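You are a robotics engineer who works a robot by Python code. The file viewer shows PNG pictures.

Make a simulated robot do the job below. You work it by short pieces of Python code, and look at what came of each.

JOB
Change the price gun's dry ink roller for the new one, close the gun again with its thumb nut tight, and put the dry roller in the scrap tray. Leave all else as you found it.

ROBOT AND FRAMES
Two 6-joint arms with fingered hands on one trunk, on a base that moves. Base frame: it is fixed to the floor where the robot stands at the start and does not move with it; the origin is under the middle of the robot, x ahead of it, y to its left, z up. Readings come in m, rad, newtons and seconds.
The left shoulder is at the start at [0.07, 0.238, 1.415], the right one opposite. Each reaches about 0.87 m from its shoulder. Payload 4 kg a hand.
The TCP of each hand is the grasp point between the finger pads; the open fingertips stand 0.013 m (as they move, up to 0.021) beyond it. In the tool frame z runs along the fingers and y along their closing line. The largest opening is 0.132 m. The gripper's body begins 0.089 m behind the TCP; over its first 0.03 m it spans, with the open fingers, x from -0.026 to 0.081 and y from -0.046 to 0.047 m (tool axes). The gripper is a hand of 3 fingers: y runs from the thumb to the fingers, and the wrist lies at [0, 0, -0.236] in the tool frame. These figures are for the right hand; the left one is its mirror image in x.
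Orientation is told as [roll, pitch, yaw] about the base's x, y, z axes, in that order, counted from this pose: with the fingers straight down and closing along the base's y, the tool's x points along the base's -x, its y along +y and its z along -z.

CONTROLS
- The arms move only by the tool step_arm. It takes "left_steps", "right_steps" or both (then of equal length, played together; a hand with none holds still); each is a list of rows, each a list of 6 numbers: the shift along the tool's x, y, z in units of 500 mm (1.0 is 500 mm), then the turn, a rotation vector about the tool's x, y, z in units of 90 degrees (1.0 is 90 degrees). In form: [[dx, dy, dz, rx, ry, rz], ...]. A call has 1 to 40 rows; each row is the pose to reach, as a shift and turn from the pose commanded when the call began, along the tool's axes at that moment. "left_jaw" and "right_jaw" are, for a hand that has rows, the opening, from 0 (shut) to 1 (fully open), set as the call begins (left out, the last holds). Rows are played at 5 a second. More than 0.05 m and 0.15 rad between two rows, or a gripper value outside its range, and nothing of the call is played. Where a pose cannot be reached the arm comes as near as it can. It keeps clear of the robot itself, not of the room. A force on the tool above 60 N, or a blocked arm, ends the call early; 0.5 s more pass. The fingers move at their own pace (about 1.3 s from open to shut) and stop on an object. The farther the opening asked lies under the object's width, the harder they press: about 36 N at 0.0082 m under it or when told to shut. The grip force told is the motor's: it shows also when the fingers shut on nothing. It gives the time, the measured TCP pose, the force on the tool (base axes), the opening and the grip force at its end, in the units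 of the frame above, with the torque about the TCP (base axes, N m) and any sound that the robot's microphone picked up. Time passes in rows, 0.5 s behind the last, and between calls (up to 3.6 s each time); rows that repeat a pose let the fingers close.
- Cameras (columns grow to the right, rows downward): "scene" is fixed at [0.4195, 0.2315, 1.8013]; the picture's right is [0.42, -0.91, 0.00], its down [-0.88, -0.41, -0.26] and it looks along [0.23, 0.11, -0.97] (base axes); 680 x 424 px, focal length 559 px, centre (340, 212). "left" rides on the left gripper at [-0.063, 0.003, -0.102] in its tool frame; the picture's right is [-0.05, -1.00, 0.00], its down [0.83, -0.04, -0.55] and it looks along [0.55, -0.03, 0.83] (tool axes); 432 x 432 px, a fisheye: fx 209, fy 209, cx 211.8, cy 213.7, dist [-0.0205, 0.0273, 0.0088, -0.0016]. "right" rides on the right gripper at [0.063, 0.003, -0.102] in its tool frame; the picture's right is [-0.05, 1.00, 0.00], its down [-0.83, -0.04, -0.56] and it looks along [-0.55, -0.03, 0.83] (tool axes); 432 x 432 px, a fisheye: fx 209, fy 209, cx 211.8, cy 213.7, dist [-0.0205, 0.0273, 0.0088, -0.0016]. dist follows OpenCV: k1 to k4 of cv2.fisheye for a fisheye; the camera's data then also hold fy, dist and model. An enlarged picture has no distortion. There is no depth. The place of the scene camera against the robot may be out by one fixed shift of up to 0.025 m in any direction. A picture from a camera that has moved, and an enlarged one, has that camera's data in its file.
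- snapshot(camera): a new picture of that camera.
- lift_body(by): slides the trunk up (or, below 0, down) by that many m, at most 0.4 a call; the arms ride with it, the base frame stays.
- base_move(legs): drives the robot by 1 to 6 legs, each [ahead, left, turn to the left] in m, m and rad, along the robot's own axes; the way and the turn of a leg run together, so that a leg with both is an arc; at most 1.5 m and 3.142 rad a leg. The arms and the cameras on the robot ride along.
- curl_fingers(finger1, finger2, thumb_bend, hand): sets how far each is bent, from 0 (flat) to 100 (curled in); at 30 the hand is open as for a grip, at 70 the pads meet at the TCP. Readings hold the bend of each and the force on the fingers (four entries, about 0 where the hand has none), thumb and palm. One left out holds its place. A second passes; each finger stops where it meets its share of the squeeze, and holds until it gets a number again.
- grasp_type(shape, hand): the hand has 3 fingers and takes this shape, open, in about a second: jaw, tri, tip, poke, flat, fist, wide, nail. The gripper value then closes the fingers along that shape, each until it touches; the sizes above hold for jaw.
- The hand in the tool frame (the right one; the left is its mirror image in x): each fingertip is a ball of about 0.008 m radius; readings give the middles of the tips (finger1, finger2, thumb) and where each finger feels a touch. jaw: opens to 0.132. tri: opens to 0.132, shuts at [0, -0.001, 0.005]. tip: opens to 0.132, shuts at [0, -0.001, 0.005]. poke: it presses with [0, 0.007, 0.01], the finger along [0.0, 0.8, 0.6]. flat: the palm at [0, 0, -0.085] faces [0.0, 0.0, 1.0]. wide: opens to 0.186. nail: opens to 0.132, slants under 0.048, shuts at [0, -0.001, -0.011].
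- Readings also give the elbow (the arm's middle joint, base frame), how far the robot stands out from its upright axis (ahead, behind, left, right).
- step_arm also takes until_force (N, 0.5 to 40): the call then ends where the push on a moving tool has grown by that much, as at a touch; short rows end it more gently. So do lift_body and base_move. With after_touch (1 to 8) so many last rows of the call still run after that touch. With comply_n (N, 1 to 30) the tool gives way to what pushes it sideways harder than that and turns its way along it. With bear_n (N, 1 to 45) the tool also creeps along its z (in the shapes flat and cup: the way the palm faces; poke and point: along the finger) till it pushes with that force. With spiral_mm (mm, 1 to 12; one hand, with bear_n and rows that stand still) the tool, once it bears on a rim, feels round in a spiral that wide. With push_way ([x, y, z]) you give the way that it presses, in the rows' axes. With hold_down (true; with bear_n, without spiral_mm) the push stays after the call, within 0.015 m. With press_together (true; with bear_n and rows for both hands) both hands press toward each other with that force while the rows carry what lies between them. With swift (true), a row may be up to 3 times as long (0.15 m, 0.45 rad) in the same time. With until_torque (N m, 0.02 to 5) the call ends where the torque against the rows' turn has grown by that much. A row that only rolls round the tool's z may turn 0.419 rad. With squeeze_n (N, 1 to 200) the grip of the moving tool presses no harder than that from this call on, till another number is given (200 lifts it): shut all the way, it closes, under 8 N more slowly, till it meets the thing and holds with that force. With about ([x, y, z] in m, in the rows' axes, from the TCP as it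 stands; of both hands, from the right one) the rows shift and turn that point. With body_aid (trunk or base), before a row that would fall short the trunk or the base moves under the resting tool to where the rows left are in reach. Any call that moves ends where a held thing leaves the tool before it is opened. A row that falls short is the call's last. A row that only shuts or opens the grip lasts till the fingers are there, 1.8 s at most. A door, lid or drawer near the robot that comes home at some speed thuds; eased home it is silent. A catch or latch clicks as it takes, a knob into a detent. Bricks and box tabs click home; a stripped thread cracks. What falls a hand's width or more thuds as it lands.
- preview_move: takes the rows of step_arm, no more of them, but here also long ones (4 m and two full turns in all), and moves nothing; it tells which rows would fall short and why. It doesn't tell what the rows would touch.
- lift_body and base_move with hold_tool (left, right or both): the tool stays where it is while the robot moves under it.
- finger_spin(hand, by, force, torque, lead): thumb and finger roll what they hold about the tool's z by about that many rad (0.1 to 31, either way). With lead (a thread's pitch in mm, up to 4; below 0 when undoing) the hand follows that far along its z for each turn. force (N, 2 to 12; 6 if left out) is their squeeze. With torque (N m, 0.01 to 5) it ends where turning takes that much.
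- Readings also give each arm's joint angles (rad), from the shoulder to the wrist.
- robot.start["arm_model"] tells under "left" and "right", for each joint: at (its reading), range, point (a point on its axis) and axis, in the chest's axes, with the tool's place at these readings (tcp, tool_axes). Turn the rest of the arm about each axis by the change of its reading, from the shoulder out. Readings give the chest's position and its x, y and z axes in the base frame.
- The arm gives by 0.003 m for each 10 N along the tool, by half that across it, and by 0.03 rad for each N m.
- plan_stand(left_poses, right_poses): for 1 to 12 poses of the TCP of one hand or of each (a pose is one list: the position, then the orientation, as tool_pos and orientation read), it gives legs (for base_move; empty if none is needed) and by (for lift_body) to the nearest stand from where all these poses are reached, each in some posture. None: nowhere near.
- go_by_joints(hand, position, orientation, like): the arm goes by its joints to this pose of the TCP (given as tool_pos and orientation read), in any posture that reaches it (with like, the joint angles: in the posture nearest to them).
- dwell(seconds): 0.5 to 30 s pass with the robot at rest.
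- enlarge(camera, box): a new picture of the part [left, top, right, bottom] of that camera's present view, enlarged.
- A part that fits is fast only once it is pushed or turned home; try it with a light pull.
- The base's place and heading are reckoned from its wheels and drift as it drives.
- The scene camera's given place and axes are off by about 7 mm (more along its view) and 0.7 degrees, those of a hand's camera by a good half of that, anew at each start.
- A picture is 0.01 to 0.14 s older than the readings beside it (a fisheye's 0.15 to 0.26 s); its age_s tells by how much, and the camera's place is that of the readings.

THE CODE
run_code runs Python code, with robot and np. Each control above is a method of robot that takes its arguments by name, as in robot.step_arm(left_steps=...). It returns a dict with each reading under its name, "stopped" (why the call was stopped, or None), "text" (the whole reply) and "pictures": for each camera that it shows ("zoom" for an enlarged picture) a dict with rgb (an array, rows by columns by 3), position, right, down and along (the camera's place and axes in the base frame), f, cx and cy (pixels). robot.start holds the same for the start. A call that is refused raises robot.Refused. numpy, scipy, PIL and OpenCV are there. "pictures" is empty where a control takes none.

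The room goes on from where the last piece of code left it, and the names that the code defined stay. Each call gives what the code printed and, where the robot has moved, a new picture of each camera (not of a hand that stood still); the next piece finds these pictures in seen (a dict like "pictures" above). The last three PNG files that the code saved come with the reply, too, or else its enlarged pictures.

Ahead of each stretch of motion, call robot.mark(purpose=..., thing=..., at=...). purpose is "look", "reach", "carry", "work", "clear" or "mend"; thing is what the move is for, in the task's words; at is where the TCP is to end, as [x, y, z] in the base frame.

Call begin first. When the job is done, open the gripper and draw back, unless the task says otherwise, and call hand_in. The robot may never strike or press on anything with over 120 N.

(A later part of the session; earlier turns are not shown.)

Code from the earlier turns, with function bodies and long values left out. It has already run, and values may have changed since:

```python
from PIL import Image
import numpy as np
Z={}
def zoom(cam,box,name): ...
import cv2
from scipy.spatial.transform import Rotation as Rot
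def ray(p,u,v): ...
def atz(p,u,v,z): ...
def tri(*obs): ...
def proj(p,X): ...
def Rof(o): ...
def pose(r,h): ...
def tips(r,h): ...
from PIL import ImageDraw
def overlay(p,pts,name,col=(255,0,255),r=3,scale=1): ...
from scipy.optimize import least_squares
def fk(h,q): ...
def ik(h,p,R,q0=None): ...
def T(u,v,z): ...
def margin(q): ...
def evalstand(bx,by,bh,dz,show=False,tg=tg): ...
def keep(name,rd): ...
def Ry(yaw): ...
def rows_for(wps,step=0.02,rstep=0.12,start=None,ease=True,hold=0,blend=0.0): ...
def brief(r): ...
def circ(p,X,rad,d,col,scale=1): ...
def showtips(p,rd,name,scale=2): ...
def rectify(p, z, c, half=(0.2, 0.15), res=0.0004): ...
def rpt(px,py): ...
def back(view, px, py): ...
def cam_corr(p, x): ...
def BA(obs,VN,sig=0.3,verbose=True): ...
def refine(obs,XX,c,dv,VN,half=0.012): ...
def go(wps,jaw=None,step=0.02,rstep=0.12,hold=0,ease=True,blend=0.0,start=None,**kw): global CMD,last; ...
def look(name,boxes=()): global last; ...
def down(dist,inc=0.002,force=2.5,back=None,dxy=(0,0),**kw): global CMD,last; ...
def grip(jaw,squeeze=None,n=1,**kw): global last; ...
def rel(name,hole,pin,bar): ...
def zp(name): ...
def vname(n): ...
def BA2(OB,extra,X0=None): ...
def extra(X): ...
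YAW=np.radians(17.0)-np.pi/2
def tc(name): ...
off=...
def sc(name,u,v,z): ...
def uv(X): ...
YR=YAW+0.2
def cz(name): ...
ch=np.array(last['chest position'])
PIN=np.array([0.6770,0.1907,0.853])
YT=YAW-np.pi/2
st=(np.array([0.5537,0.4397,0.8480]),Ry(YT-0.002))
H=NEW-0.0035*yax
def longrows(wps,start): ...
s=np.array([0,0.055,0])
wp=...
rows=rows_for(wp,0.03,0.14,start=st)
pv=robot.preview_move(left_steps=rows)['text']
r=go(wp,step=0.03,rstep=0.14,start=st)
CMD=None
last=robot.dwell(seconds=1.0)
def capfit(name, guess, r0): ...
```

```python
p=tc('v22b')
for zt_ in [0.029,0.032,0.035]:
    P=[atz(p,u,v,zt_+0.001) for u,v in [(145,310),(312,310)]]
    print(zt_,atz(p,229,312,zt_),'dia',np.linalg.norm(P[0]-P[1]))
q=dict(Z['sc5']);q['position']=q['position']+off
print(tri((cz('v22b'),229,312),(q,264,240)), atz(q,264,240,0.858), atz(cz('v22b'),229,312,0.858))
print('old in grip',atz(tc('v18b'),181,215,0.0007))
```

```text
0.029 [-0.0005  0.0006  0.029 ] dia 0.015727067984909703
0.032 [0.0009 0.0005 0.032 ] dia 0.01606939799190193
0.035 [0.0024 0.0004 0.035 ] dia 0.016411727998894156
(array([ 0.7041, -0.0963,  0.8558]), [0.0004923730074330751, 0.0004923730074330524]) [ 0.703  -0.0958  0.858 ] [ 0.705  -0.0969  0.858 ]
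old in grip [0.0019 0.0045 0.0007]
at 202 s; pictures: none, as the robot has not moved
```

```python
def rel(d,rot=(0,0,0),n=None,inc=0.008,**kw):
    """move by d (tool axes, m) from the commanded pose"""
    global last,CMD
    d=np.array(d,float); n=n or max(1,int(np.ceil(np.linalg.norm(d)/inc)))
    s=np.arange(1,n+1)/n
    if n>3: s=(1-np.cos(np.pi*s))/2*0.5+s*0.5
    rows=[[float(v) for v in list(d*k/0.5)+list(np.array(rot)*k/(np.pi/2))] for k in s]
    last=robot.step_arm(left_steps=rows,**kw); CMD=None; brief(last); return last
R=pose(last,'left')[1]
dz=R.T@np.array([0,0,-1.0])
r=rel([-0.0004,-0.004,0.0315],until_force=3)
look('v23',[[160,150,270,260],[185,185,235,235]])
```

```text
{'time': 204.2, 'stopped': None, 'left_tool_pos': [0.7038, -0.1, 0.8606], 'left_orientation': [0.004, -0.003, -1.07], 'left_ft_force': [-0.3, -0.1, 0.5], 'left_ft_torque': [0.0, 0.02, -0.02], 'left_width': 0.023, 'left_grip_force': 0.1, 'left_bend': [63.0, 63.0, 63.0], 'left_finger forces': [0.1, 0.1, 0.1, 0.0, 0.1, 0.0], 'left_fingertips': [[-0.0117, 0.0188, 0.0045], [0.012, 0.0186, 0.0048], [-0.0004, -0.02, 0.0045]], 'left_joint angles': [0.122, -0.122, 0.0, 1.529, -0.12, -1.644, 0.504], 'chest position': [0.2476, -0.2941, 1.415]}
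{"left joints allow a turn about the tool's z of": [3.491, -2.443]}
v23 tcp [0.7039, -0.1, 0.8607] [0.004, -0.003, -1.07] F [-0.5, -0.02, -0.02] w 0.023 0.1
at 205 s; pictures: scene, left, v23a.png, v23b.png
```

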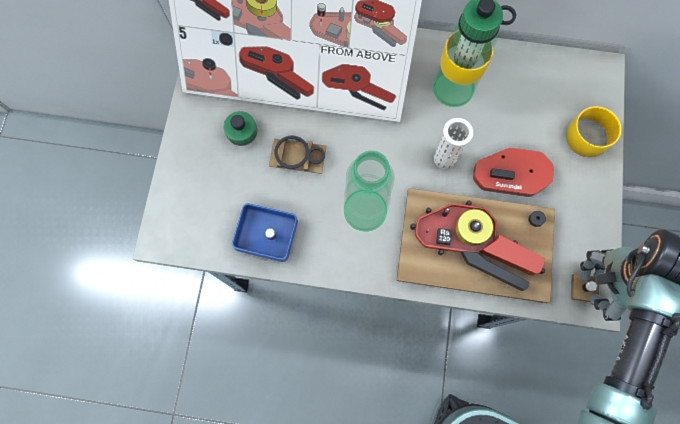

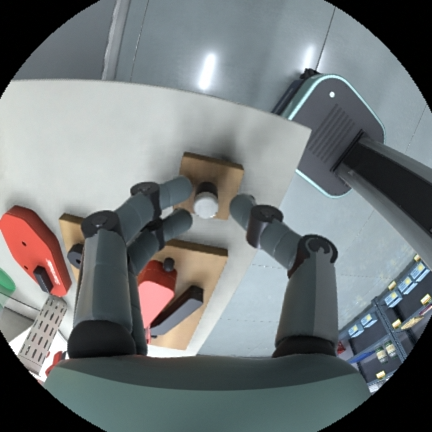

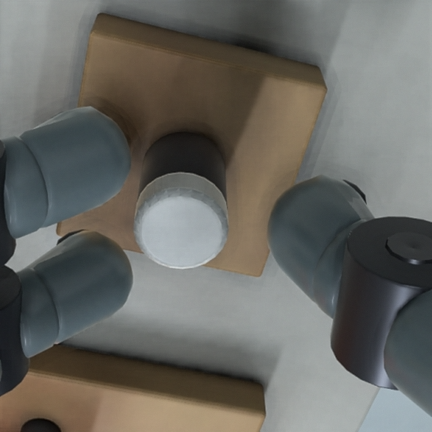

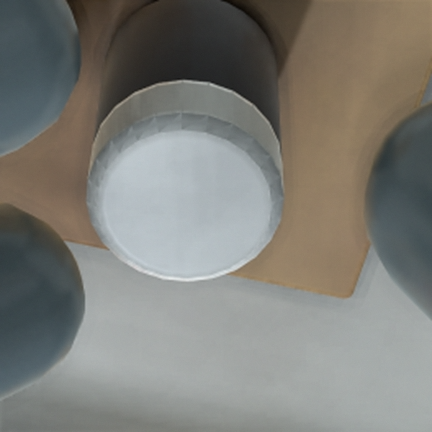

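```python
p=tc('v23b'); p17=tc('v17b')
d17=np.linalg.norm(atz(p17,109,211,0.0017)-atz(p17,313,211,0.0017))
for zt_ in [0.002,0.003,0.004,0.005]:
    print(zt_,atz(p,186,204,zt_),np.linalg.norm(atz(p,86,204,zt_+.001)-atz(p,285,204,zt_+.001)),d17)
X=atz(p,186,204,0.0034)
r=rel([X[0]-0.0016,X[1]-0.0045,0.003],n=1)
r=grip(0.0,squeeze=9,n=2)
look('v24',[[160,150,270,260],[185,185,235,235]])
print(last['left_fingertips'],last.get('left_touch'),last['left_finger forces'])
```

```text
0.002 [0.0017 0.0042 0.002 ] 0.016109059582692906 0.016372262938924388
0.003 [0.0023 0.0042 0.003 ] 0.016254417054845028 0.016372262938924388
0.004 [0.0029 0.0041 0.004 ] 0.01639977452699715 0.016372262938924388
0.005 [0.0035 0.0041 0.005 ] 0.01654513199914927 0.016372262938924388
{'time': 205.3, 'stopped': None, 'left_tool_pos': [0.7025, -0.1004, 0.8581], 'left_orientation': [0.003, -0.003, -1.07], 'left_ft_force': [0.4, 1.0, -0.9], 'left_ft_torque': [0.04, -0.03, 0.01], 'left_width': 0.023, 'left_grip_force': 0.0, 'left_bend': [63.0, 63.0, 63.0], 'left_finger forces': [0.0, 0.1, 0.0, 0.0, 0.1, 0.1], 'left_fingertips': [[-0.0117, 0.0188, 0.0045], [0.012, 0.0186, 0.0048], [-0.0004, -0.02, 0.0045]], 'left_joint angles': [0.122, -0.12, 0.0, 1.52, -0.119, -1.637, 0.506], 'chest position': [0.2476, -0.2941, 1.415]}
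{"left joints allow a turn about the tool's z of": [3.491, -2.443]}
{'time': 207.0, 'stopped': None, 'left_tool_pos': [0.7025, -0.1002, 0.8581], 'left_orientation': [0.004, -0.003, -1.07], 'left_ft_force': [0.4, 0.1, 0.5], 'left_ft_torque': [-0.01, 0.01, 0.02], 'left_width': 0.0068, 'left_grip_force': 7.1, 'left_bend': [68.0, 67.0, 69.0], 'left_finger forces': [2.6, 3.8, 0.0, 0.0, 5.6, 0.0], 'left_fingertips': [[-0.0112, 0.0126, 0.0055], [0.0128, 0.0129, 0.0042], [-0.0001, -0.01, 0.0045]], 'left_joint angles': [0.122, -0.119, 0.0, 1.52, -0.117, -1.635, 0.506], 'chest position': [0.2475, -0.2941, 1.415]}
{'left_mean force': [0.05, -0.03, 0.29], 'left_touch': [[-0.0064, 0.0093, 0.0049], [0.0067, 0.0083, 0.0047], [-0.0007, -0.0037, 0.0046]], 'right_mean force': [-0.08, 0.02, -0.12], "left joints allow a turn about the tool's z of": [3.491, -2.443]}
v24 tcp [0.7024, -0.1003, 0.8581] [0.003, -0.003, -1.07] F [-0.44, -0.16, -0.17] w 0.0068 8.1
[[-0.0119, 0.0107, 0.0055], [0.0128, 0.0129, 0.0042], [-0.0001, -0.01, 0.0045]] [[-0.0059, 0.0093, 0.0051], [0.0068, 0.0089, 0.0046], [-0.0003, -0.0035, 0.0046]] [3.0, 4.8, 0.0, 0.0, 7.0, 0.1]
at 208 s; pictures: scene, left, v24a.png, v24b.png
```

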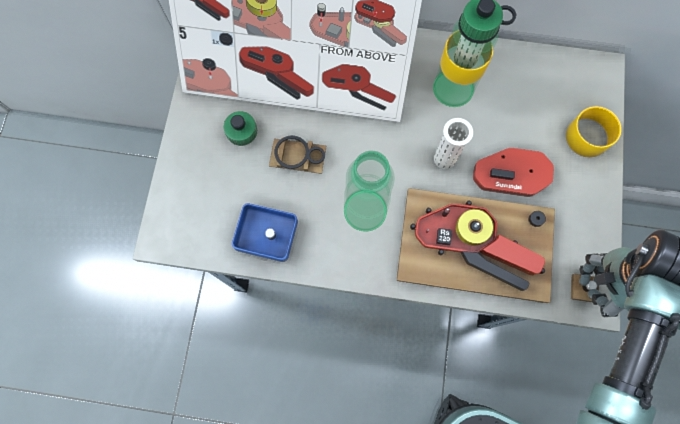

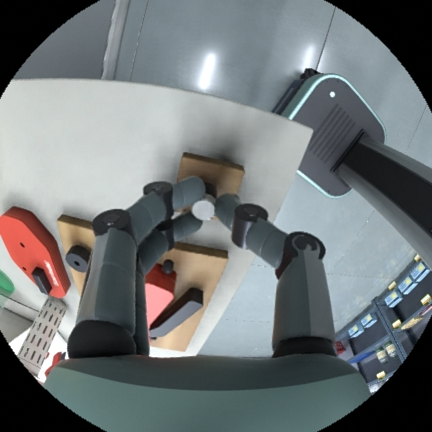

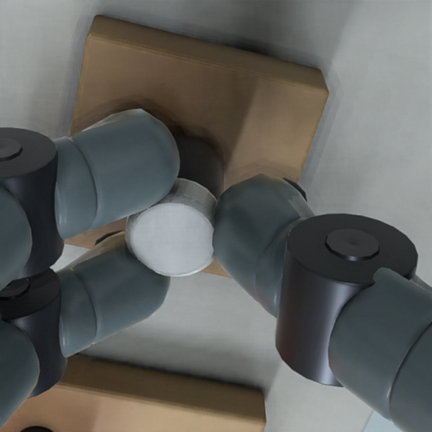

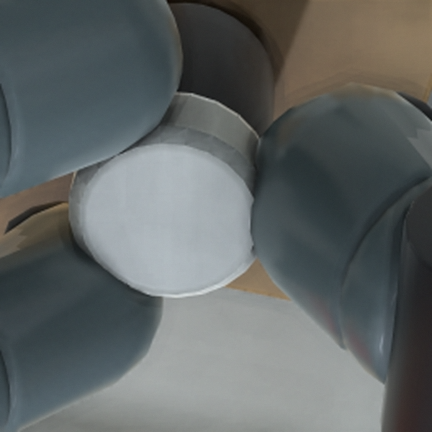

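```python
robot.mark(purpose='carry',thing='new ink roller',at=[0.675,0.189,0.861])
st=(np.array([0.7024,-0.1003,0.8579]),Rof([0.003,-0.002,-1.071]))
r=go([(st[0]+[0,0,0.036],st[1])],step=0.007,start=st,until_force=6)
assert r['stopped'] is None and r['left_width']>0.003
HP=np.array([0.6735,0.1885,0.90])
r=go([(np.array([0.695,-0.04,0.905]),Ry(YR)),(HP,Ry(YR))],step=0.028)
last=robot.dwell(seconds=0.5)
look('v25',[[160,130,270,240],[185,150,235,200],[180,180,230,230]])
print(last['left_fingertips'],last.get('left_touch'),last['left_finger forces'])
```

```text
{'time': 209.5, 'stopped': None, 'left_tool_pos': [0.7015, -0.0998, 0.8925], 'left_orientation': [0.004, -0.003, -1.07], 'left_ft_force': [-0.5, -0.5, -0.8], 'left_ft_torque': [-0.01, 0.0, 0.0], 'left_width': 0.0064, 'left_grip_force': 9.2, 'left_bend': [68.0, 67.0, 69.0], 'left_finger forces': [3.8, 5.5, 0.0, 0.0, 7.7, 0.0], 'left_fingertips': [[-0.0119, 0.0107, 0.0055], [0.0122, 0.0122, 0.0048], [-0.0001, -0.01, 0.0045]], 'left_joint angles': [0.124, -0.133, 0.0, 1.628, -0.133, -1.744, 0.492], 'chest position': [0.2475, -0.2942, 1.415]}
{'left_touch': [[-0.0063, 0.0086, 0.0047], [0.0072, 0.0088, 0.0059], [-0.0003, -0.0038, 0.0038]], "left joints allow a turn about the tool's z of": [3.491, -2.443]}
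{'time': 213.1, 'stopped': None, 'left_tool_pos': [0.6733, 0.1881, 0.8984], 'left_orientation': [0.003, -0.003, -1.07], 'left_ft_force': [0.2, -1.3, 0.1], 'left_ft_torque': [0.0, -0.01, 0.02], 'left_width': 0.0054, 'left_grip_force': 9.3, 'left_bend': [69.0, 68.0, 69.0], 'left_finger forces': [4.4, 6.3, 0.0, 0.0, 7.4, 0.0], 'left_fingertips': [[-0.0119, 0.0107, 0.0055], [0.0122, 0.0122, 0.0048], [-0.0001, -0.01, 0.0045]], 'left_joint angles': [0.052, 0.688, 0.0, 1.468, 0.688, -1.536, 0.435], 'chest position': [0.2471, -0.2918, 1.415]}
{'left_touch': [[-0.0059, 0.0089, 0.0046], [0.0063, 0.0075, 0.0047], [-0.0005, -0.0039, 0.004]], "left joints allow a turn about the tool's z of": [3.316, -2.443]}
v25 tcp [0.6733, 0.1876, 0.8975] [0.003, -0.003, -1.07] F [0.41, 0.15, 0.11] w 0.0054 8.9
[[-0.0119, 0.0107, 0.0055], [0.0122, 0.0122, 0.0048], [-0.0001, -0.01, 0.0045]] [[-0.0054, 0.0089, 0.0051], [0.0068, 0.0082, 0.005], [0.0, -0.0049, 0.0033]] [4.3, 6.3, 0.1, 0.0, 7.4, 0.0]
at 214 s; pictures: scene, left, v25a.png, v25b.png, v25c.png
```

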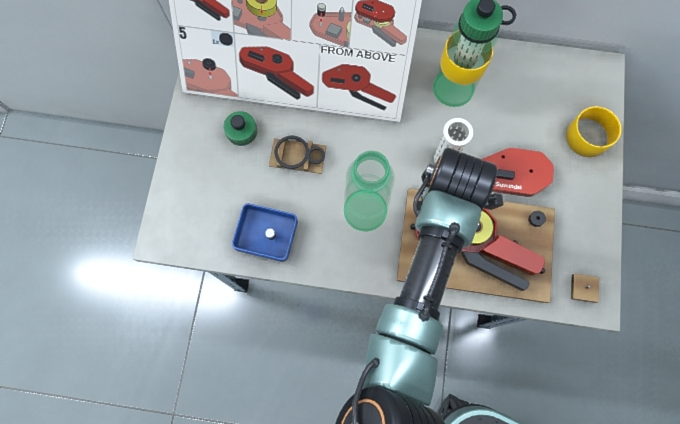

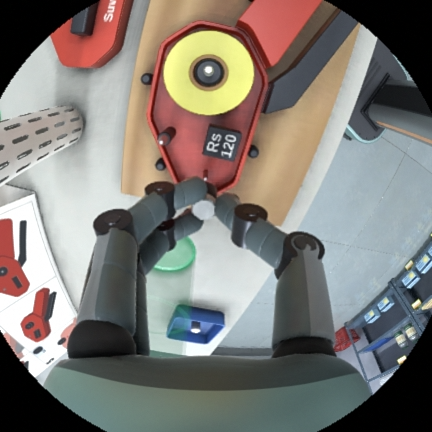

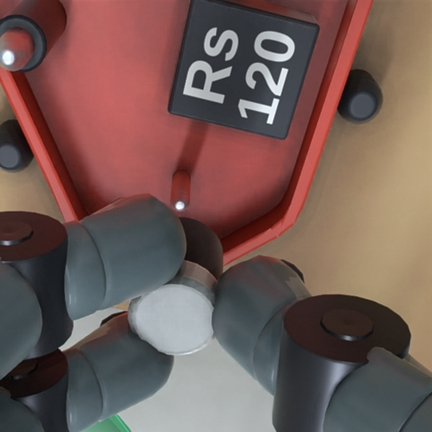

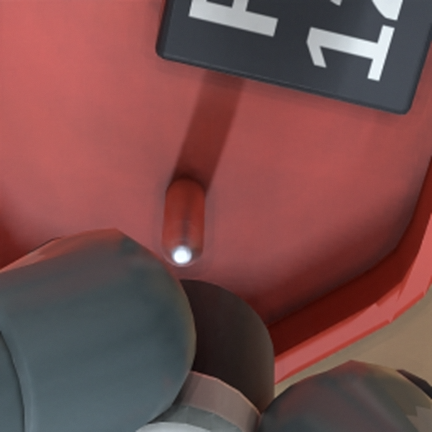

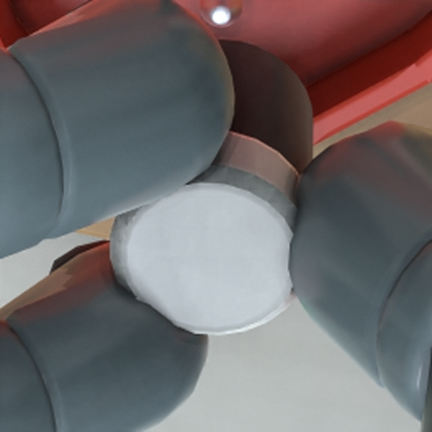

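```python
def circ3(c,a,rad,n=360):
    e1=np.cross(a,[0,1,0]);e1/=np.linalg.norm(e1);e2=np.cross(a,e1);t=np.linspace(0,2*np.pi,n)
    return c+rad*(np.cos(t)[:,None]*e1+np.sin(t)[:,None]*e2)
def projn(p,X):
    q=X-p['position']; return np.c_[p['cx']+p['f']*(q@p['right'])/(q@p['along']),p['cy']+p['f']*(q@p['down'])/(q@p['along'])]
def dist2(p,c,a,rad,pts):
    C=projn(p,circ3(c,a,rad,1500)); cen=projn(p,c[None])[0]; out=[]
    for q in pts:
        d=np.linalg.norm(C-q,axis=1);i=d.argmin(); out.append(d[i]*np.sign(np.linalg.norm(q-cen)-np.linalg.norm(C[i]-cen)))
    return out
def drawroller(name,top,a,dims,out):
    p=tc(name); im=Image.fromarray(p['rgb']).resize((864,864),Image.LANCZOS); d=ImageDraw.Draw(im)
    for (rad,h),col in zip(dims,['red','blue','lime']): d.line([tuple(2*q+0.5) for q in projn(p,circ3(top+a*h,a,rad,90))],fill=col)
    im.save(out+'.png')
p=tc('v22b'); a=np.array([0,0,1.]); top=np.array([0.0012,0.0005,0.0325])
P1=np.array([(159,313),(299,313),(229,246),(229,379)]);P2=np.array([(228,209),(180,222),(280,226),(149,275),(309,275)]);P3=np.array([(228,147),(180,163),(280,168),(158,203),(300,205)])
def f(x):
    t=np.array([x[0],x[1],0.0325]); return np.r_[dist2(p,t,a,x[2],P1),dist2(p,t+a*x[4],a,x[3],P2),dist2(p,t+a*x[6],a,x[5],P3)]
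s=least_squares(f,[0.0012,0.0005,0.0068,0.008,0.006,0.0078,0.024],x_scale=0.001,diff_step=None,jac='3-point'); print(s.x,s.fun.round(1))
dims=[(s.x[2],0),(s.x[3],s.x[4]),(s.x[5],s.x[6])]
drawroller('v22b',np.array([s.x[0],s.x[1],0.0325]),a,dims,'a')
p=tc('v25c')
Q1=np.array([(124,256),(204,183),(160,195),(260,199),(287,235),(215,331),(265,312)]);Q2=np.array([(232,132),(265,143),(288,163)]);Q3=np.array([(222,40),(255,46),(285,66),(305,93),(312,120)])
def g(x):
    a=np.array([x[3],x[4],1]);a/=np.linalg.norm(a);t=x[:3]
    return np.r_[dist2(p,t,a,dims[0][0],Q1),dist2(p,t+a*dims[1][1],a,dims[1][0],Q2),dist2(p,t+a*dims[2][1],a,dims[2][0],Q3),(x[2]-0.0007)/0.0005]
s2=least_squares(g,[0.002,0.0055,0.0007,0.001,0.001],x_scale=[.001,.001,.001,.05,.05],diff_step=1e-2); print(s2.x,s2.fun.round(1))
AX=np.array([s2.x[3],s2.x[4],1]);AX/=np.linalg.norm(AX); RT=s2.x[:3]; RB=RT+AX*dims[2][1]; print('bottom',RB)
drawroller('v25c',RT,AX,dims,'b')
for z in [0.043,0.045,0.047]: print('pin tip',atz(tc('v25b'),181,255,z))
for z in [0.059,0.061,0.063]: print('pin base',atz(tc('v25b'),185,196,z))
print('v19 pin',atz(tc('v19b'),200,249,0.0457),atz(tc('v19b'),201,190,0.0617))
```

```text
[0.0014 0.0004 0.0069 0.008  0.0067 0.0078 0.0241] [-1.  -2.   1.6  1.7 -0.6  1.4 -0.8 -0.1  0.1 -0.2  0.5  0.1 -1.5  1.2]
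[ 0.0023  0.0055  0.0006  0.     -0.0463] [-1.6  0.5 -0.6  0.9 -2.2  1.8 -1.  -0.2  1.1 -0.3  1.1  0.5 -1.3 -0.5
  1.2 -0.2]
bottom [0.0023 0.0044 0.0247]
pin tip [0.0001 0.0053 0.043 ]
pin tip [0.001  0.0053 0.045 ]
pin tip [0.0019 0.0053 0.047 ]
pin base [0.0002 0.0051 0.059 ]
pin base [0.001  0.0051 0.061 ]
pin base [0.0018 0.0051 0.063 ]
v19 pin [0.0006 0.0034 0.0457] [0.0006 0.0033 0.0617]
at 214 s; pictures: a.png, b.png
```

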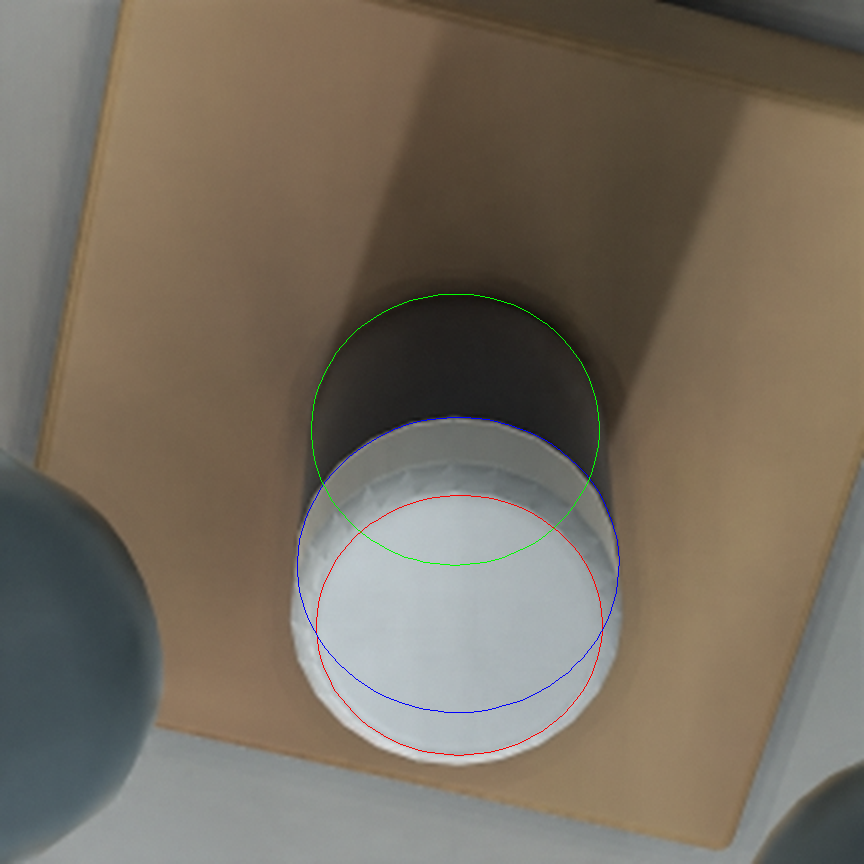

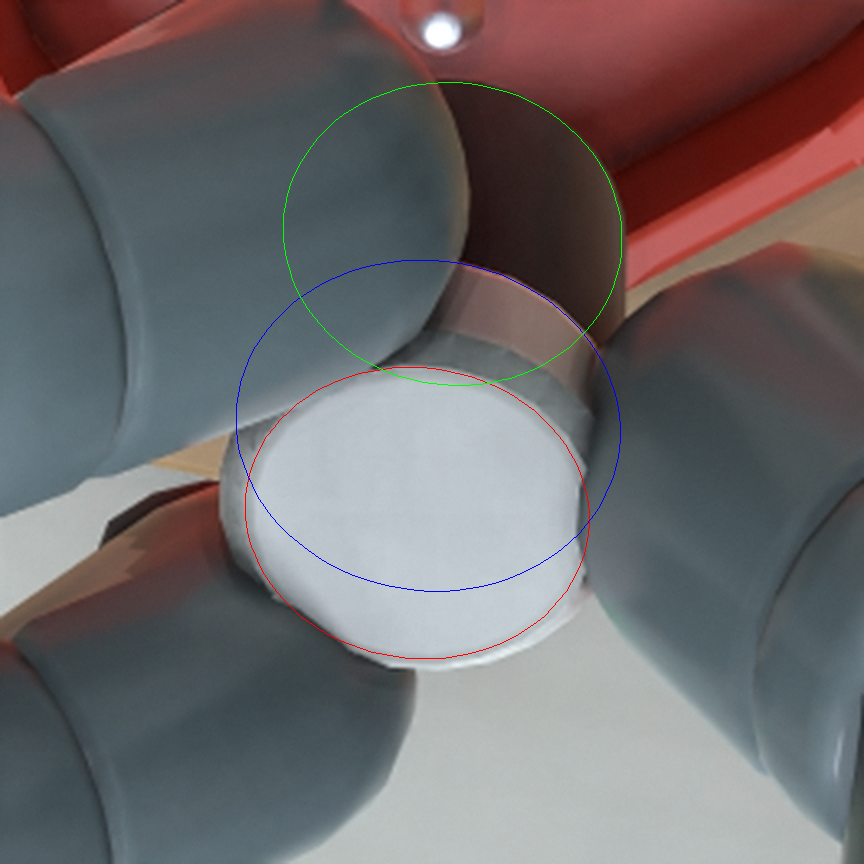

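```python
F25={'h1':atz(tc('v25b'),157,55,0.0475),'h2':atz(tc('v25b'),409,115,0.0475),'post':atz(tc('v25a'),8,58,0.0267),'pin':atz(tc('v25b'),181,255,0.045)}
print(F25)
r=rel([-0.0013,-0.0002,0.018],rot=[-0.046,0,0],n=3)
look('v26',[[140,120,270,250],[190,140,250,200],[180,180,230,230]])
```

```text
{'h1': array([-0.0187,  0.0082,  0.0475]), 'h2': array([-0.0137, -0.0169,  0.0475]), 'post': array([-0.0334,  0.0353,  0.0267]), 'pin': array([0.001 , 0.0053, 0.045 ])}
{'time': 215.7, 'stopped': None, 'left_tool_pos': [0.673, 0.1878, 0.8814], 'left_orientation': [0.04, -0.003, -1.07], 'left_ft_force': [-0.2, -0.3, 0.4], 'left_ft_torque': [0.02, 0.01, -0.01], 'left_width': 0.0054, 'left_grip_force': 9.0, 'left_bend': [69.0, 68.0, 69.0], 'left_finger forces': [4.4, 6.2, 0.0, 0.0, 7.4, 0.1], 'left_fingertips': [[-0.0119, 0.0107, 0.0055], [0.0122, 0.0122, 0.0048], [-0.0001, -0.01, 0.0045]], 'left_joint angles': [0.026, 0.663, 0.0, 1.454, 0.649, -1.463, 0.429], 'chest position': [0.247, -0.2918, 1.415]}
{'left_touch': [[-0.0061, 0.0081, 0.0051], [0.0073, 0.008, 0.0046], [0.0, -0.0034, 0.0042]], "left joints allow a turn about the tool's z of": [3.316, -2.443]}
v26 tcp [0.6731, 0.1878, 0.8815] [0.04, -0.003, -1.07] F [0.13, -0.05, -0.3] w 0.0054 8.6
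at 216 s; pictures: scene, left, v26a.png, v26b.png, v26c.png
```

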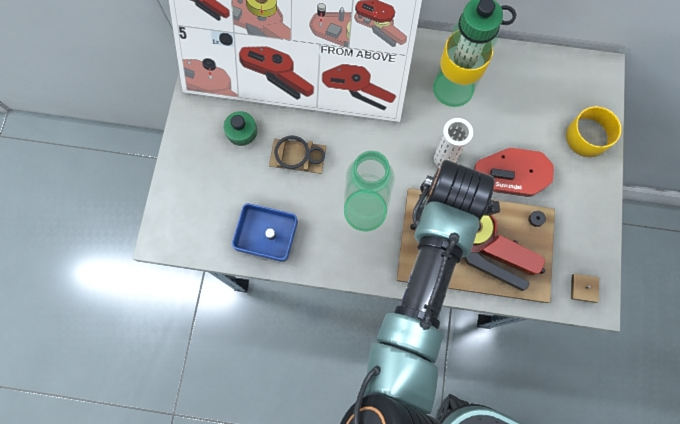

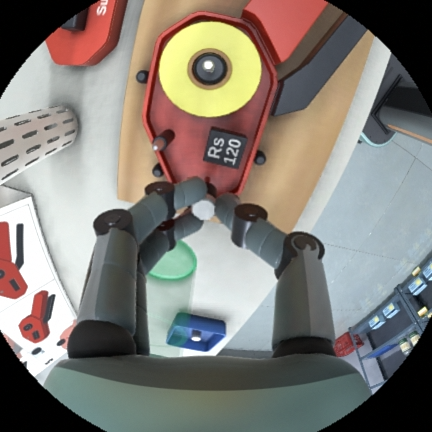

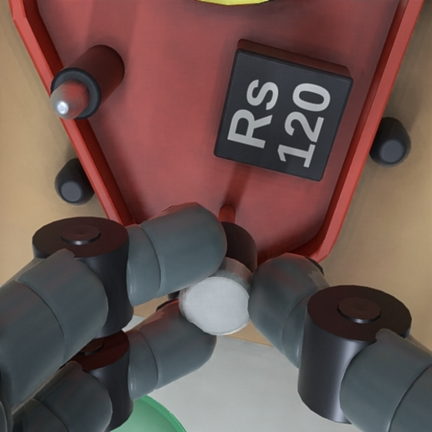

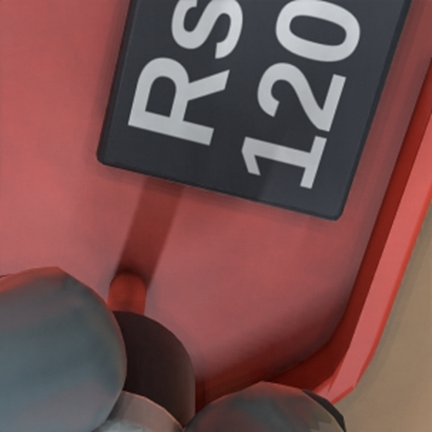

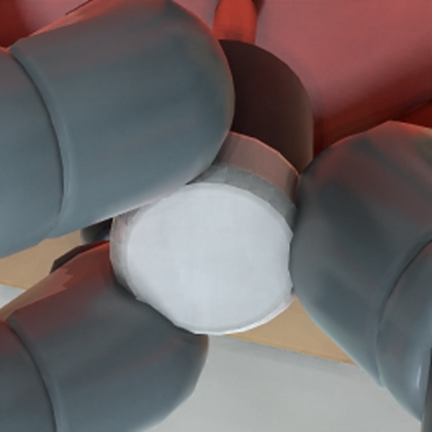

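```python
F25['stud']=atz(tc('v25'),208,70.5,0.0222); F25['base']=atz(tc('v25b'),185,198,0.061)
ob={'h1':('v26b',97,161),'h2':('v26b',339,220),'post':('v26a',63,107),'stud':('v26',207.5,65),'base':('v26b',129,291)}
def pnp(F,ob,t0,r0,sr=0.004,st_=0.002):
    def f(x):
        R=Rot.from_rotvec(x[3:]).as_matrix()
        e=[(proj(tc(n),R.T@(F[k]-x[:3]))-(u,v))/(1.5 if n in Z else 0.7) for k,(n,u,v) in ob.items()]
        return np.r_[np.concatenate(e),(x[:3]-t0)/st_,(x[3:]-r0)/sr]
    s=least_squares(f,np.r_[t0,r0],x_scale=0.001); print('pnp',s.x,s.fun.round(1)); R=Rot.from_rotvec(s.x[3:]).as_matrix()
    return lambda X:R.T@(X-s.x[:3])
tf=pnp(F25,ob,np.array([-0.0005,0,0.017]),np.array([-0.038,0,0]))
pin=tf(F25['pin']); print('pin',pin,'base',tf(F25['base']),'roller bottom',RB,'axis',AX)
print('miss',pin-(RB+AX*(pin[2]-RB[2])))
```

```text
pnp [ 0.0008 -0.0002  0.0175 -0.0387 -0.0009  0.0009] [ 0.2 -0.4  0.7  0.1 -0.4  0.3  0.1  1.  -0.8 -0.1  0.7 -0.1  0.2 -0.2
 -0.2  0.2]
pin [0.0002 0.0045 0.0277] base [0.0005 0.0036 0.0437] roller bottom [0.0023 0.0044 0.0247] axis [ 0.     -0.0462  0.9989]
miss [-0.002   0.0002  0.    ]
at 216 s; pictures: none, as the robot has not moved
```

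```python
r=rel([-0.002,0.0001,0.0018],n=1)
look('v27',[[140,120,270,250],[190,140,250,200]])
def track(n0,uv0,n1,half=22,srch=45):
    a=zp(n0)['rgb'].astype('f4');b=zp(n1)['rgb'].astype('f4');u,v=int(round(uv0[0])),int(round(uv0[1]))
    a=cv2.copyMakeBorder(a,80,80,80,80,cv2.BORDER_REPLICATE);b=cv2.copyMakeBorder(b,80,80,80,80,cv2.BORDER_REPLICATE)
    t=a[80+v-half:81+v+half,80+u-half:81+u+half]; w=b[80+v-half-srch:81+v+half+srch,80+u-half-srch:81+u+half+srch]
    m=cv2.matchTemplate(w,t,cv2.TM_CCOEFF_NORMED);_,mx,_,(x,y)=cv2.minMaxLoc(m)
    dx=dy=0
    if 0<x<m.shape[1]-1 and 0<y<m.shape[0]-1:
        dx=(m[y,x-1]-m[y,x+1])/(2*(m[y,x-1]-2*m[y,x]+m[y,x+1]));dy=(m[y-1,x]-m[y+1,x])/(2*(m[y-1,x]-2*m[y,x]+m[y+1,x]))
    return (n1,uv0[0]+x+dx-srch,uv0[1]+y+dy-srch),mx
ob2={}
for k,(n,u,v) in ob.items():
    if k=='base': continue
    o,mx=track(n,(u,v),n.replace('26','27'),half=22 if n in Z else 8,srch=45 if n in Z else 10); ob2[k]=o; print(k,o,mx)
tf=pnp(F25,ob2,np.array([-0.001,0,0.0193]),np.array([-0.0387,-0.001,0.001]))
pin=tf(F25['pin']); print('pin',pin,'miss',pin-(RB+AX*(pin[2]-RB[2])))
```

```text
{'time': 216.8, 'stopped': None, 'left_tool_pos': [0.6739, 0.1868, 0.8792], 'left_orientation': [0.04, -0.003, -1.07], 'left_ft_force': [-0.1, 0.8, 0.1], 'left_ft_torque': [0.01, -0.02, -0.01], 'left_width': 0.0054, 'left_grip_force': 9.3, 'left_bend': [69.0, 68.0, 69.0], 'left_finger forces': [4.4, 6.2, 0.0, 0.0, 7.3, 0.0], 'left_fingertips': [[-0.0119, 0.0107, 0.0055], [0.0122, 0.0122, 0.0048], [-0.0001, -0.01, 0.0045]], 'left_joint angles': [0.033, 0.654, 0.0, 1.447, 0.639, -1.463, 0.426], 'chest position': [0.2471, -0.2919, 1.415]}
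{'left_touch': [[-0.0059, 0.008, 0.0045], [0.0074, 0.0082, 0.0048], [-0.0002, -0.004, 0.0047]], "left joints allow a turn about the tool's z of": [3.316, -2.443]}
v27 tcp [0.6738, 0.1868, 0.8792] [0.04, -0.003, -1.07] F [-0.19, 0.22, 0.22] w 0.0054 8.5
h1 ('v27b', np.float32(100.62369), np.float32(188.2294)) 0.9954565763473511
h2 ('v27b', np.float32(342.9275), np.float32(246.828)) 0.995663583278656
post ('v27a', np.float32(64.853004), np.float32(121.21501)) 0.9880877137184143
stud ('v27', np.float32(208.0627), np.float32(68.71783)) 0.9628387093544006
pnp [-0.0013  0.0002  0.0192 -0.0385 -0.0021  0.0007] [-0.2 -0.5  0.4  0.1 -0.7  0.3  0.2  0.8 -0.2  0.1 -0.   0.  -0.3 -0.1]
pin [0.0024 0.0041 0.0259] miss [ 0.0001 -0.0003  0.    ]
at 217 s; pictures: scene, v27a.png, v27b.png
```

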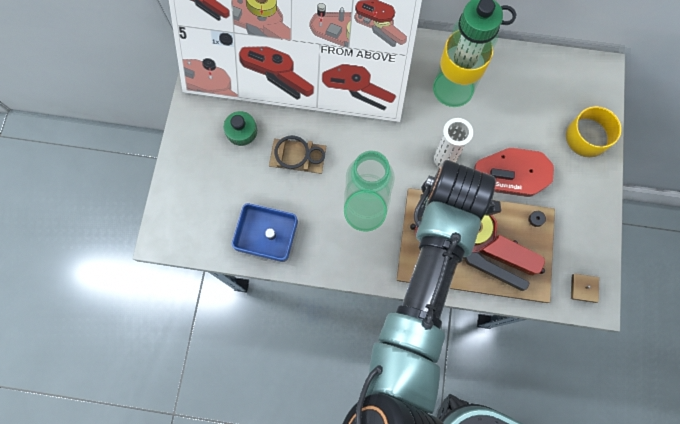

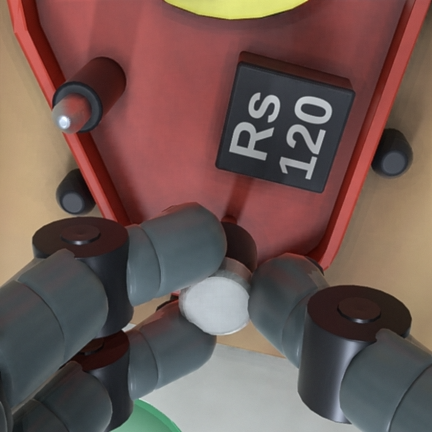

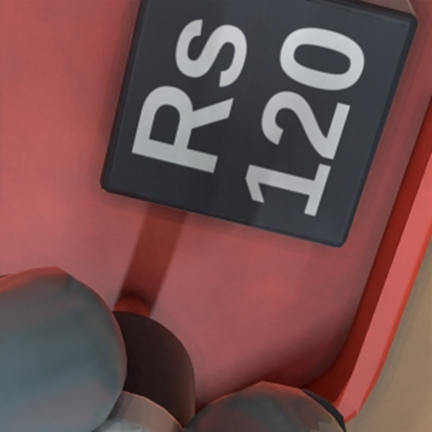

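```python
r=down(0.022,inc=0.002,force=3)
look('v28',[[160,150,270,260],[185,185,235,235]])
print(last['left_fingertips'],last.get('left_touch'),last['left_finger forces'])
```

```text
{'time': 220.2, 'stopped': "stopped in row 11 (left hand): the force on the tool changed by as much as was asked; the commanded pose now lies on the row's line, as far along as the tool got", 'left_tool_pos': [0.6757, 0.1855, 0.8598], 'left_orientation': [0.04, -0.003, -1.07], 'left_ft_force': [-0.5, 1.7, 1.5], 'left_ft_torque': [0.03, 0.0, -0.01], 'left_width': 0.006, 'left_grip_force': 9.3, 'left_bend': [69.0, 68.0, 69.0], 'left_finger forces': [4.3, 7.8, 0.0, 0.0, 7.7, 0.0], 'left_fingertips': [[-0.0117, 0.011, 0.0048], [0.0122, 0.0122, 0.0048], [-0.0001, -0.01, 0.0045]], 'left_joint angles': [0.049, 0.616, 0.0, 1.384, 0.604, -1.426, 0.394], 'chest position': [0.2468, -0.2917, 1.415]}
{'left_touch': [[-0.0056, 0.0085, 0.0039], [0.0069, 0.0084, 0.005], [0.0008, -0.0038, 0.0043]], "left joints allow a turn about the tool's z of": [3.316, -2.618], 'stopped in row 11 (left hand)': "the force on the tool changed by as much as was asked; the commanded pose now lies on the row's line, as far along as the tool got"}
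v28 tcp [0.6756, 0.1854, 0.8597] [0.04, -0.003, -1.07] F [-0.11, 1.85, 1.27] w 0.006 9.0
[[-0.0117, 0.011, 0.0048], [0.0122, 0.0122, 0.0048], [-0.0001, -0.01, 0.0045]] [[-0.0063, 0.0077, 0.0039], [0.007, 0.0082, 0.005], [0.0008, -0.0037, 0.0039]] [4.4, 8.2, 0.0, 0.0, 7.4, 0.0]
at 221 s; pictures: scene, left, v28a.png, v28b.png
```

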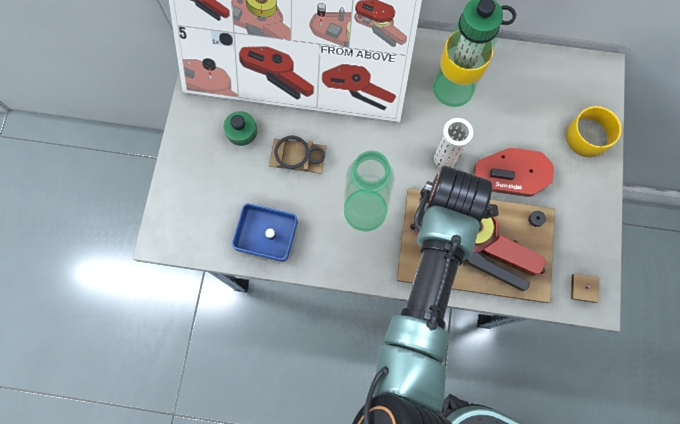

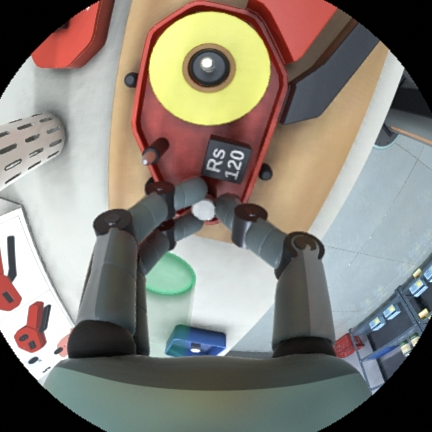

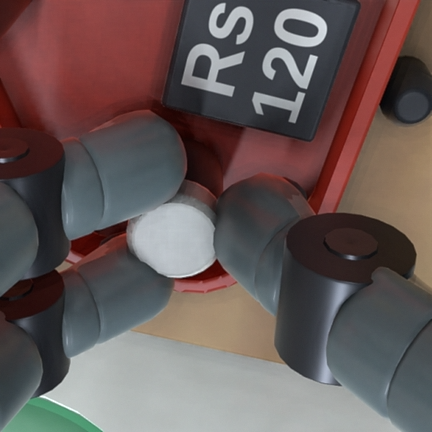

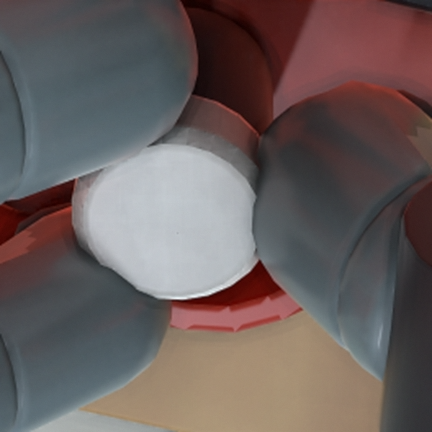

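```python
robot.mark(purpose='clear',thing='new ink roller',at=[0.6756,0.1854,0.90])
r=grip(0.19)
st=(np.array([0.6757,0.1853,0.8594]),Rof([0.043,-0.003,-1.071]))
CP0=np.array([0.8295,0.1075,0.8551])
robot.mark(purpose='reach',thing='cover',at=[0.8295,0.1075,0.855])
r=go([(st[0]+[0,0,0.046],Ry(YR)),(T(0.13,0.125,0.91),Ry(YAW)),(CP0+[0,0,0.04],Ry(YAW)),(CP0+[0,0,0.015],Ry(YAW))],step=0.022,start=st)
look('v29',[[160,150,270,260],[120,40,300,260]])
zoom('scene',[405,190,520,262],'sc6')
```

```text
{'time': 221.9, 'stopped': None, 'left_tool_pos': [0.674, 0.1839, 0.86], 'left_orientation': [0.04, -0.003, -1.07], 'left_ft_force': [0.5, 0.1, -0.6], 'left_ft_torque': [-0.03, 0.01, -0.01], 'left_width': 0.0255, 'left_grip_force': 0.2, 'left_bend': [62.0, 62.0, 63.0], 'left_finger forces': [0.1, 0.0, 0.1, 0.0, 0.1, 0.1], 'left_fingertips': [[-0.0122, 0.0207, 0.0046], [0.0122, 0.0222, 0.0043], [0.0003, -0.0206, 0.0041]], 'left_joint angles': [0.045, 0.614, 0.0, 1.388, 0.604, -1.424, 0.396], 'chest position': [0.247, -0.2919, 1.415]}
{'left_mean force': [0.13, 1.08, 0.75], 'right_mean force': [-0.15, 0.14, 0.2], "left joints allow a turn about the tool's z of": [3.316, -2.618]}
{'time': 225.1, 'stopped': None, 'left_tool_pos': [0.8269, 0.107, 0.8718], 'left_orientation': [0.001, 0.003, -1.275], 'left_ft_force': [-0.2, 0.7, 0.1], 'left_ft_torque': [0.02, -0.03, -0.01], 'left_width': 0.0255, 'left_grip_force': 0.1, 'left_bend': [62.0, 62.0, 62.0], 'left_finger forces': [0.0, 0.0, 0.0, 0.0, 0.2, 0.1], 'left_fingertips': [[-0.0122, 0.0207, 0.0046], [0.0117, 0.0197, 0.0049], [-0.0004, -0.0219, 0.0036]], 'left_joint angles': [0.654, 0.284, 0.0, 0.735, 0.225, -1.407, 0.082], 'chest position': [0.2485, -0.2936, 1.4142]}
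{"left joints allow a turn about the tool's z of": [2.967, -2.793]}
v29 tcp [0.827, 0.107, 0.8719] [0.003, 0.003, -1.275] F [0.18, 0.19, 0.09] w 0.0255 0.0
at 226 s; pictures: scene, left, v29a.png, v29b.png, sc6.png
```

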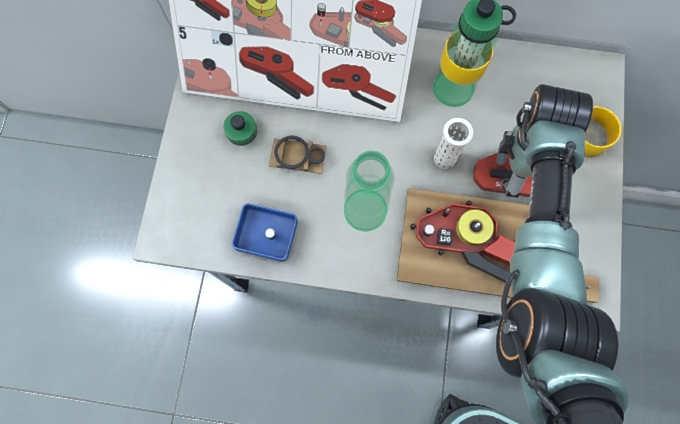

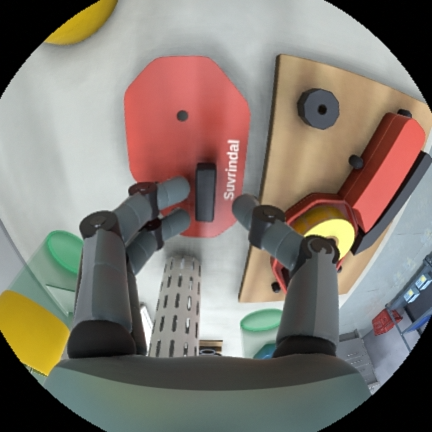

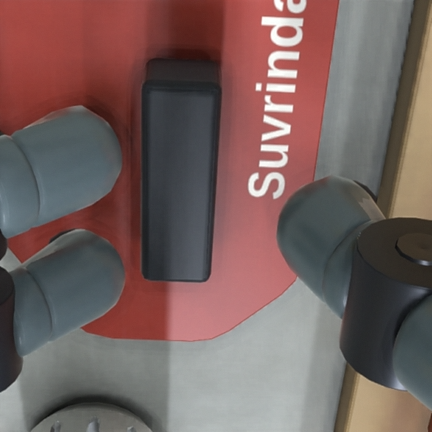

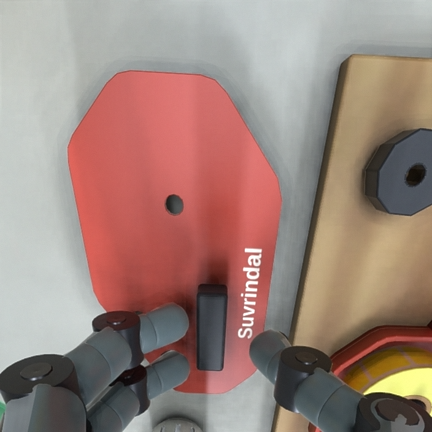

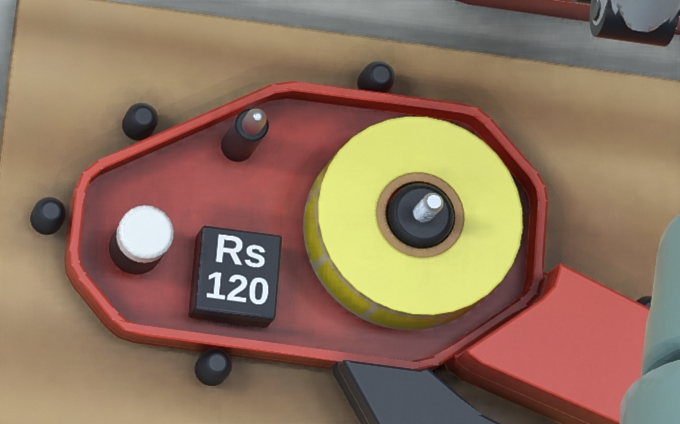

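```python
for z in [0.016,0.018,0.020]:
    B=np.array([atz(tc('v29a'),u,v,z) for u,v in [(141,83),(221,85),(210,281),(142,280)]])
    d=(B[3]+B[2]-B[0]-B[1])/2; print(z,B.mean(0),np.linalg.norm(d),np.arctan2(d[1],d[0]),'hole',atz(tc('v29b'),174.5,204,z+0.012))
for n,h in [('v14a',(179,211)),('v15a',(177.5,211.5))]:
    print(n,atz(tc(n),*h,0.0136))
B=np.array([atz(tc('v13a'),u,v,0.0016) for u,v in [(198,213),(243,214),(234,324),(197,323)]]); print(B.mean(0))
```

```text
0.016 [0.0015 0.0049 0.016 ] 0.04045750643639825 -0.002788604327394131 hole [-0.0514  0.021   0.028 ]
0.018 [0.0026 0.0049 0.018 ] 0.04111097570576739 -0.002788604327394123 hole [-0.0512  0.0213  0.03  ]
0.02 [0.0037 0.0049 0.02  ] 0.04176444497513654 -0.002788604327394147 hole [-0.051   0.0215  0.032 ]
v14a [-0.0508  0.0177  0.0136]
v15a [-0.0506  0.0183  0.0136]
[0.0031 0.0015 0.0016]
at 226 s; pictures: none, as the robot has not moved
```

```python
r=rel([-0.0005,0.0030,0.0168],n=3,until_force=3)
look('v30',[[120,40,300,260]])
print(atz(tc('v30a'),*track('v15a',(177.5,211.5),'v30a',half=16,srch=25)[0][1:],0.0136))
```

```text
{'time': 227.4, 'stopped': None, 'left_tool_pos': [0.8316, 0.1079, 0.8538], 'left_orientation': [0.003, 0.003, -1.275], 'left_ft_force': [0.7, -0.4, -0.2], 'left_ft_torque': [0.0, -0.03, -0.04], 'left_width': 0.0255, 'left_grip_force': 0.1, 'left_bend': [62.0, 62.0, 62.0], 'left_finger forces': [0.0, 0.1, 0.0, 0.2, 0.0, 0.2], 'left_fingertips': [[-0.0122, 0.0207, 0.0046], [0.0117, 0.0197, 0.0049], [-0.0004, -0.0219, 0.0036]], 'left_joint angles': [0.719, 0.272, 0.0, 0.565, 0.209, -1.304, 0.058], 'chest position': [0.2487, -0.2938, 1.4142]}
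{"left joints allow a turn about the tool's z of": [2.967, -2.967]}
v30 tcp [0.8315, 0.1079, 0.8538] [0.003, 0.003, -1.275] F [-0.3, -0.19, -0.18] w 0.0255 0.1
[-0.051   0.0178  0.0136]
at 228 s; pictures: scene, left, v30a.png
```

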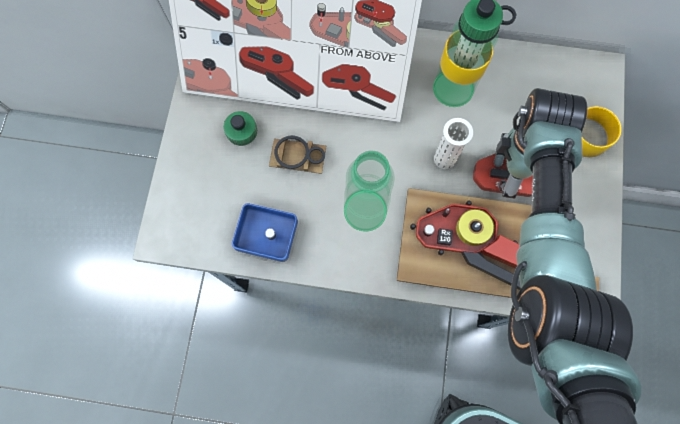

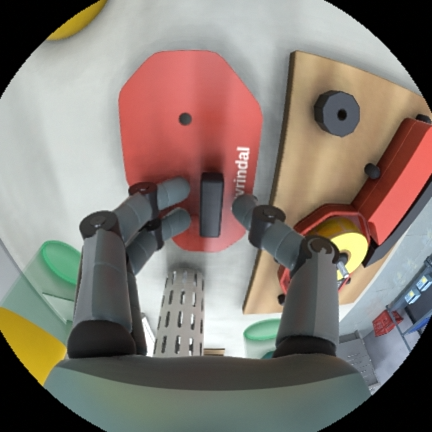

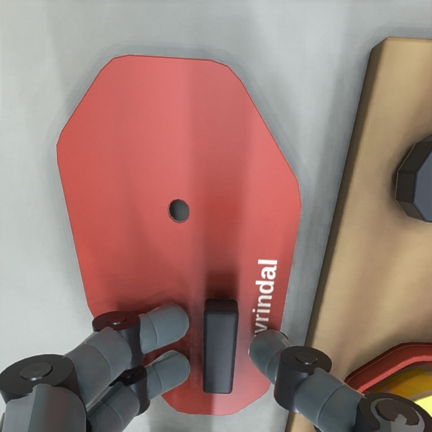

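```python
r=grip(0.0,squeeze=16,n=2)
robot.mark(purpose='carry',thing='cover',at=[0.684,0.1617,0.879])
st=(np.array([0.8313,0.1079,0.8538]),Rof([0.002,0.002,-1.275]))
CG=np.array([0.684,0.1617,0.0])
r=go([(st[0]+[0,0,0.068],Ry(YAW)),(CG+[0,0,0.926],Ry(YAW)),(CG+[0,0,0.899],Ry(YAW))],step=0.017,start=st)
look('v31',[[120,40,300,260],[160,100,220,160]])
print(last['left_fingertips'],last.get('left_touch'),last['left_finger forces'])
```

```text
{'time': 229.4, 'stopped': None, 'left_tool_pos': [0.8316, 0.1078, 0.8537], 'left_orientation': [0.003, 0.003, -1.275], 'left_ft_force': [1.3, -0.1, -0.6], 'left_ft_torque': [0.03, -0.02, -0.01], 'left_width': 0.011, 'left_grip_force': 16.0, 'left_bend': [67.0, 67.0, 67.0], 'left_finger forces': [7.2, 7.8, 0.1, 0.1, 15.5, 0.0], 'left_fingertips': [[-0.0115, 0.0129, 0.0053], [0.0123, 0.0126, 0.0049], [0.0004, -0.013, 0.003]], 'left_joint angles': [0.719, 0.272, 0.0, 0.567, 0.209, -1.304, 0.058], 'chest position': [0.2486, -0.2937, 1.4142]}
{'left_mean force': [0.04, 0.05, -0.12], 'left_touch': [[-0.0125, 0.0074, 0.0046], [0.0104, 0.0064, 0.0054], [0.0001, -0.0072, 0.0047]], 'right_mean force': [0.1, 0.21, 0.03], "left joints allow a turn about the tool's z of": [2.967, -2.967]}
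{'time': 233.2, 'stopped': None, 'left_tool_pos': [0.6836, 0.1623, 0.8984], 'left_orientation': [-0.001, 0.002, -1.275], 'left_ft_force': [-0.6, 0.2, 0.3], 'left_ft_torque': [0.0, 0.01, 0.01], 'left_width': 0.0106, 'left_grip_force': 16.5, 'left_bend': [67.0, 67.0, 67.0], 'left_finger forces': [7.0, 7.4, 0.1, 0.0, 15.0, 0.0], 'left_fingertips': [[-0.0115, 0.0129, 0.0053], [0.0122, 0.0119, 0.0048], [0.0, -0.0132, 0.0037]], 'left_joint angles': [0.086, 0.613, 0.0, 1.487, 0.609, -1.585, 0.246], 'chest position': [0.2471, -0.2931, 1.4147]}
{'left_touch': [[-0.0117, 0.0067, 0.0053], [0.0121, 0.0074, 0.0047], [-0.0002, -0.0059, 0.0041]], "left joints allow a turn about the tool's z of": [3.142, -2.618]}
v31 tcp [0.6836, 0.1625, 0.8987] [-0.001, 0.002, -1.275] F [0.05, -0.06, -0.59] w 0.0106 16.0
[[-0.0115, 0.0129, 0.0053], [0.0122, 0.0119, 0.0048], [0.0, -0.0132, 0.0037]] [[-0.0114, 0.0071, 0.0047], [0.012, 0.007, 0.005], [-0.0001, -0.0065, 0.0049]] [6.9, 7.3, 0.0, 0.1, 15.1, 0.0]
at 234 s; pictures: scene, left, v31a.png, v31b.png
```

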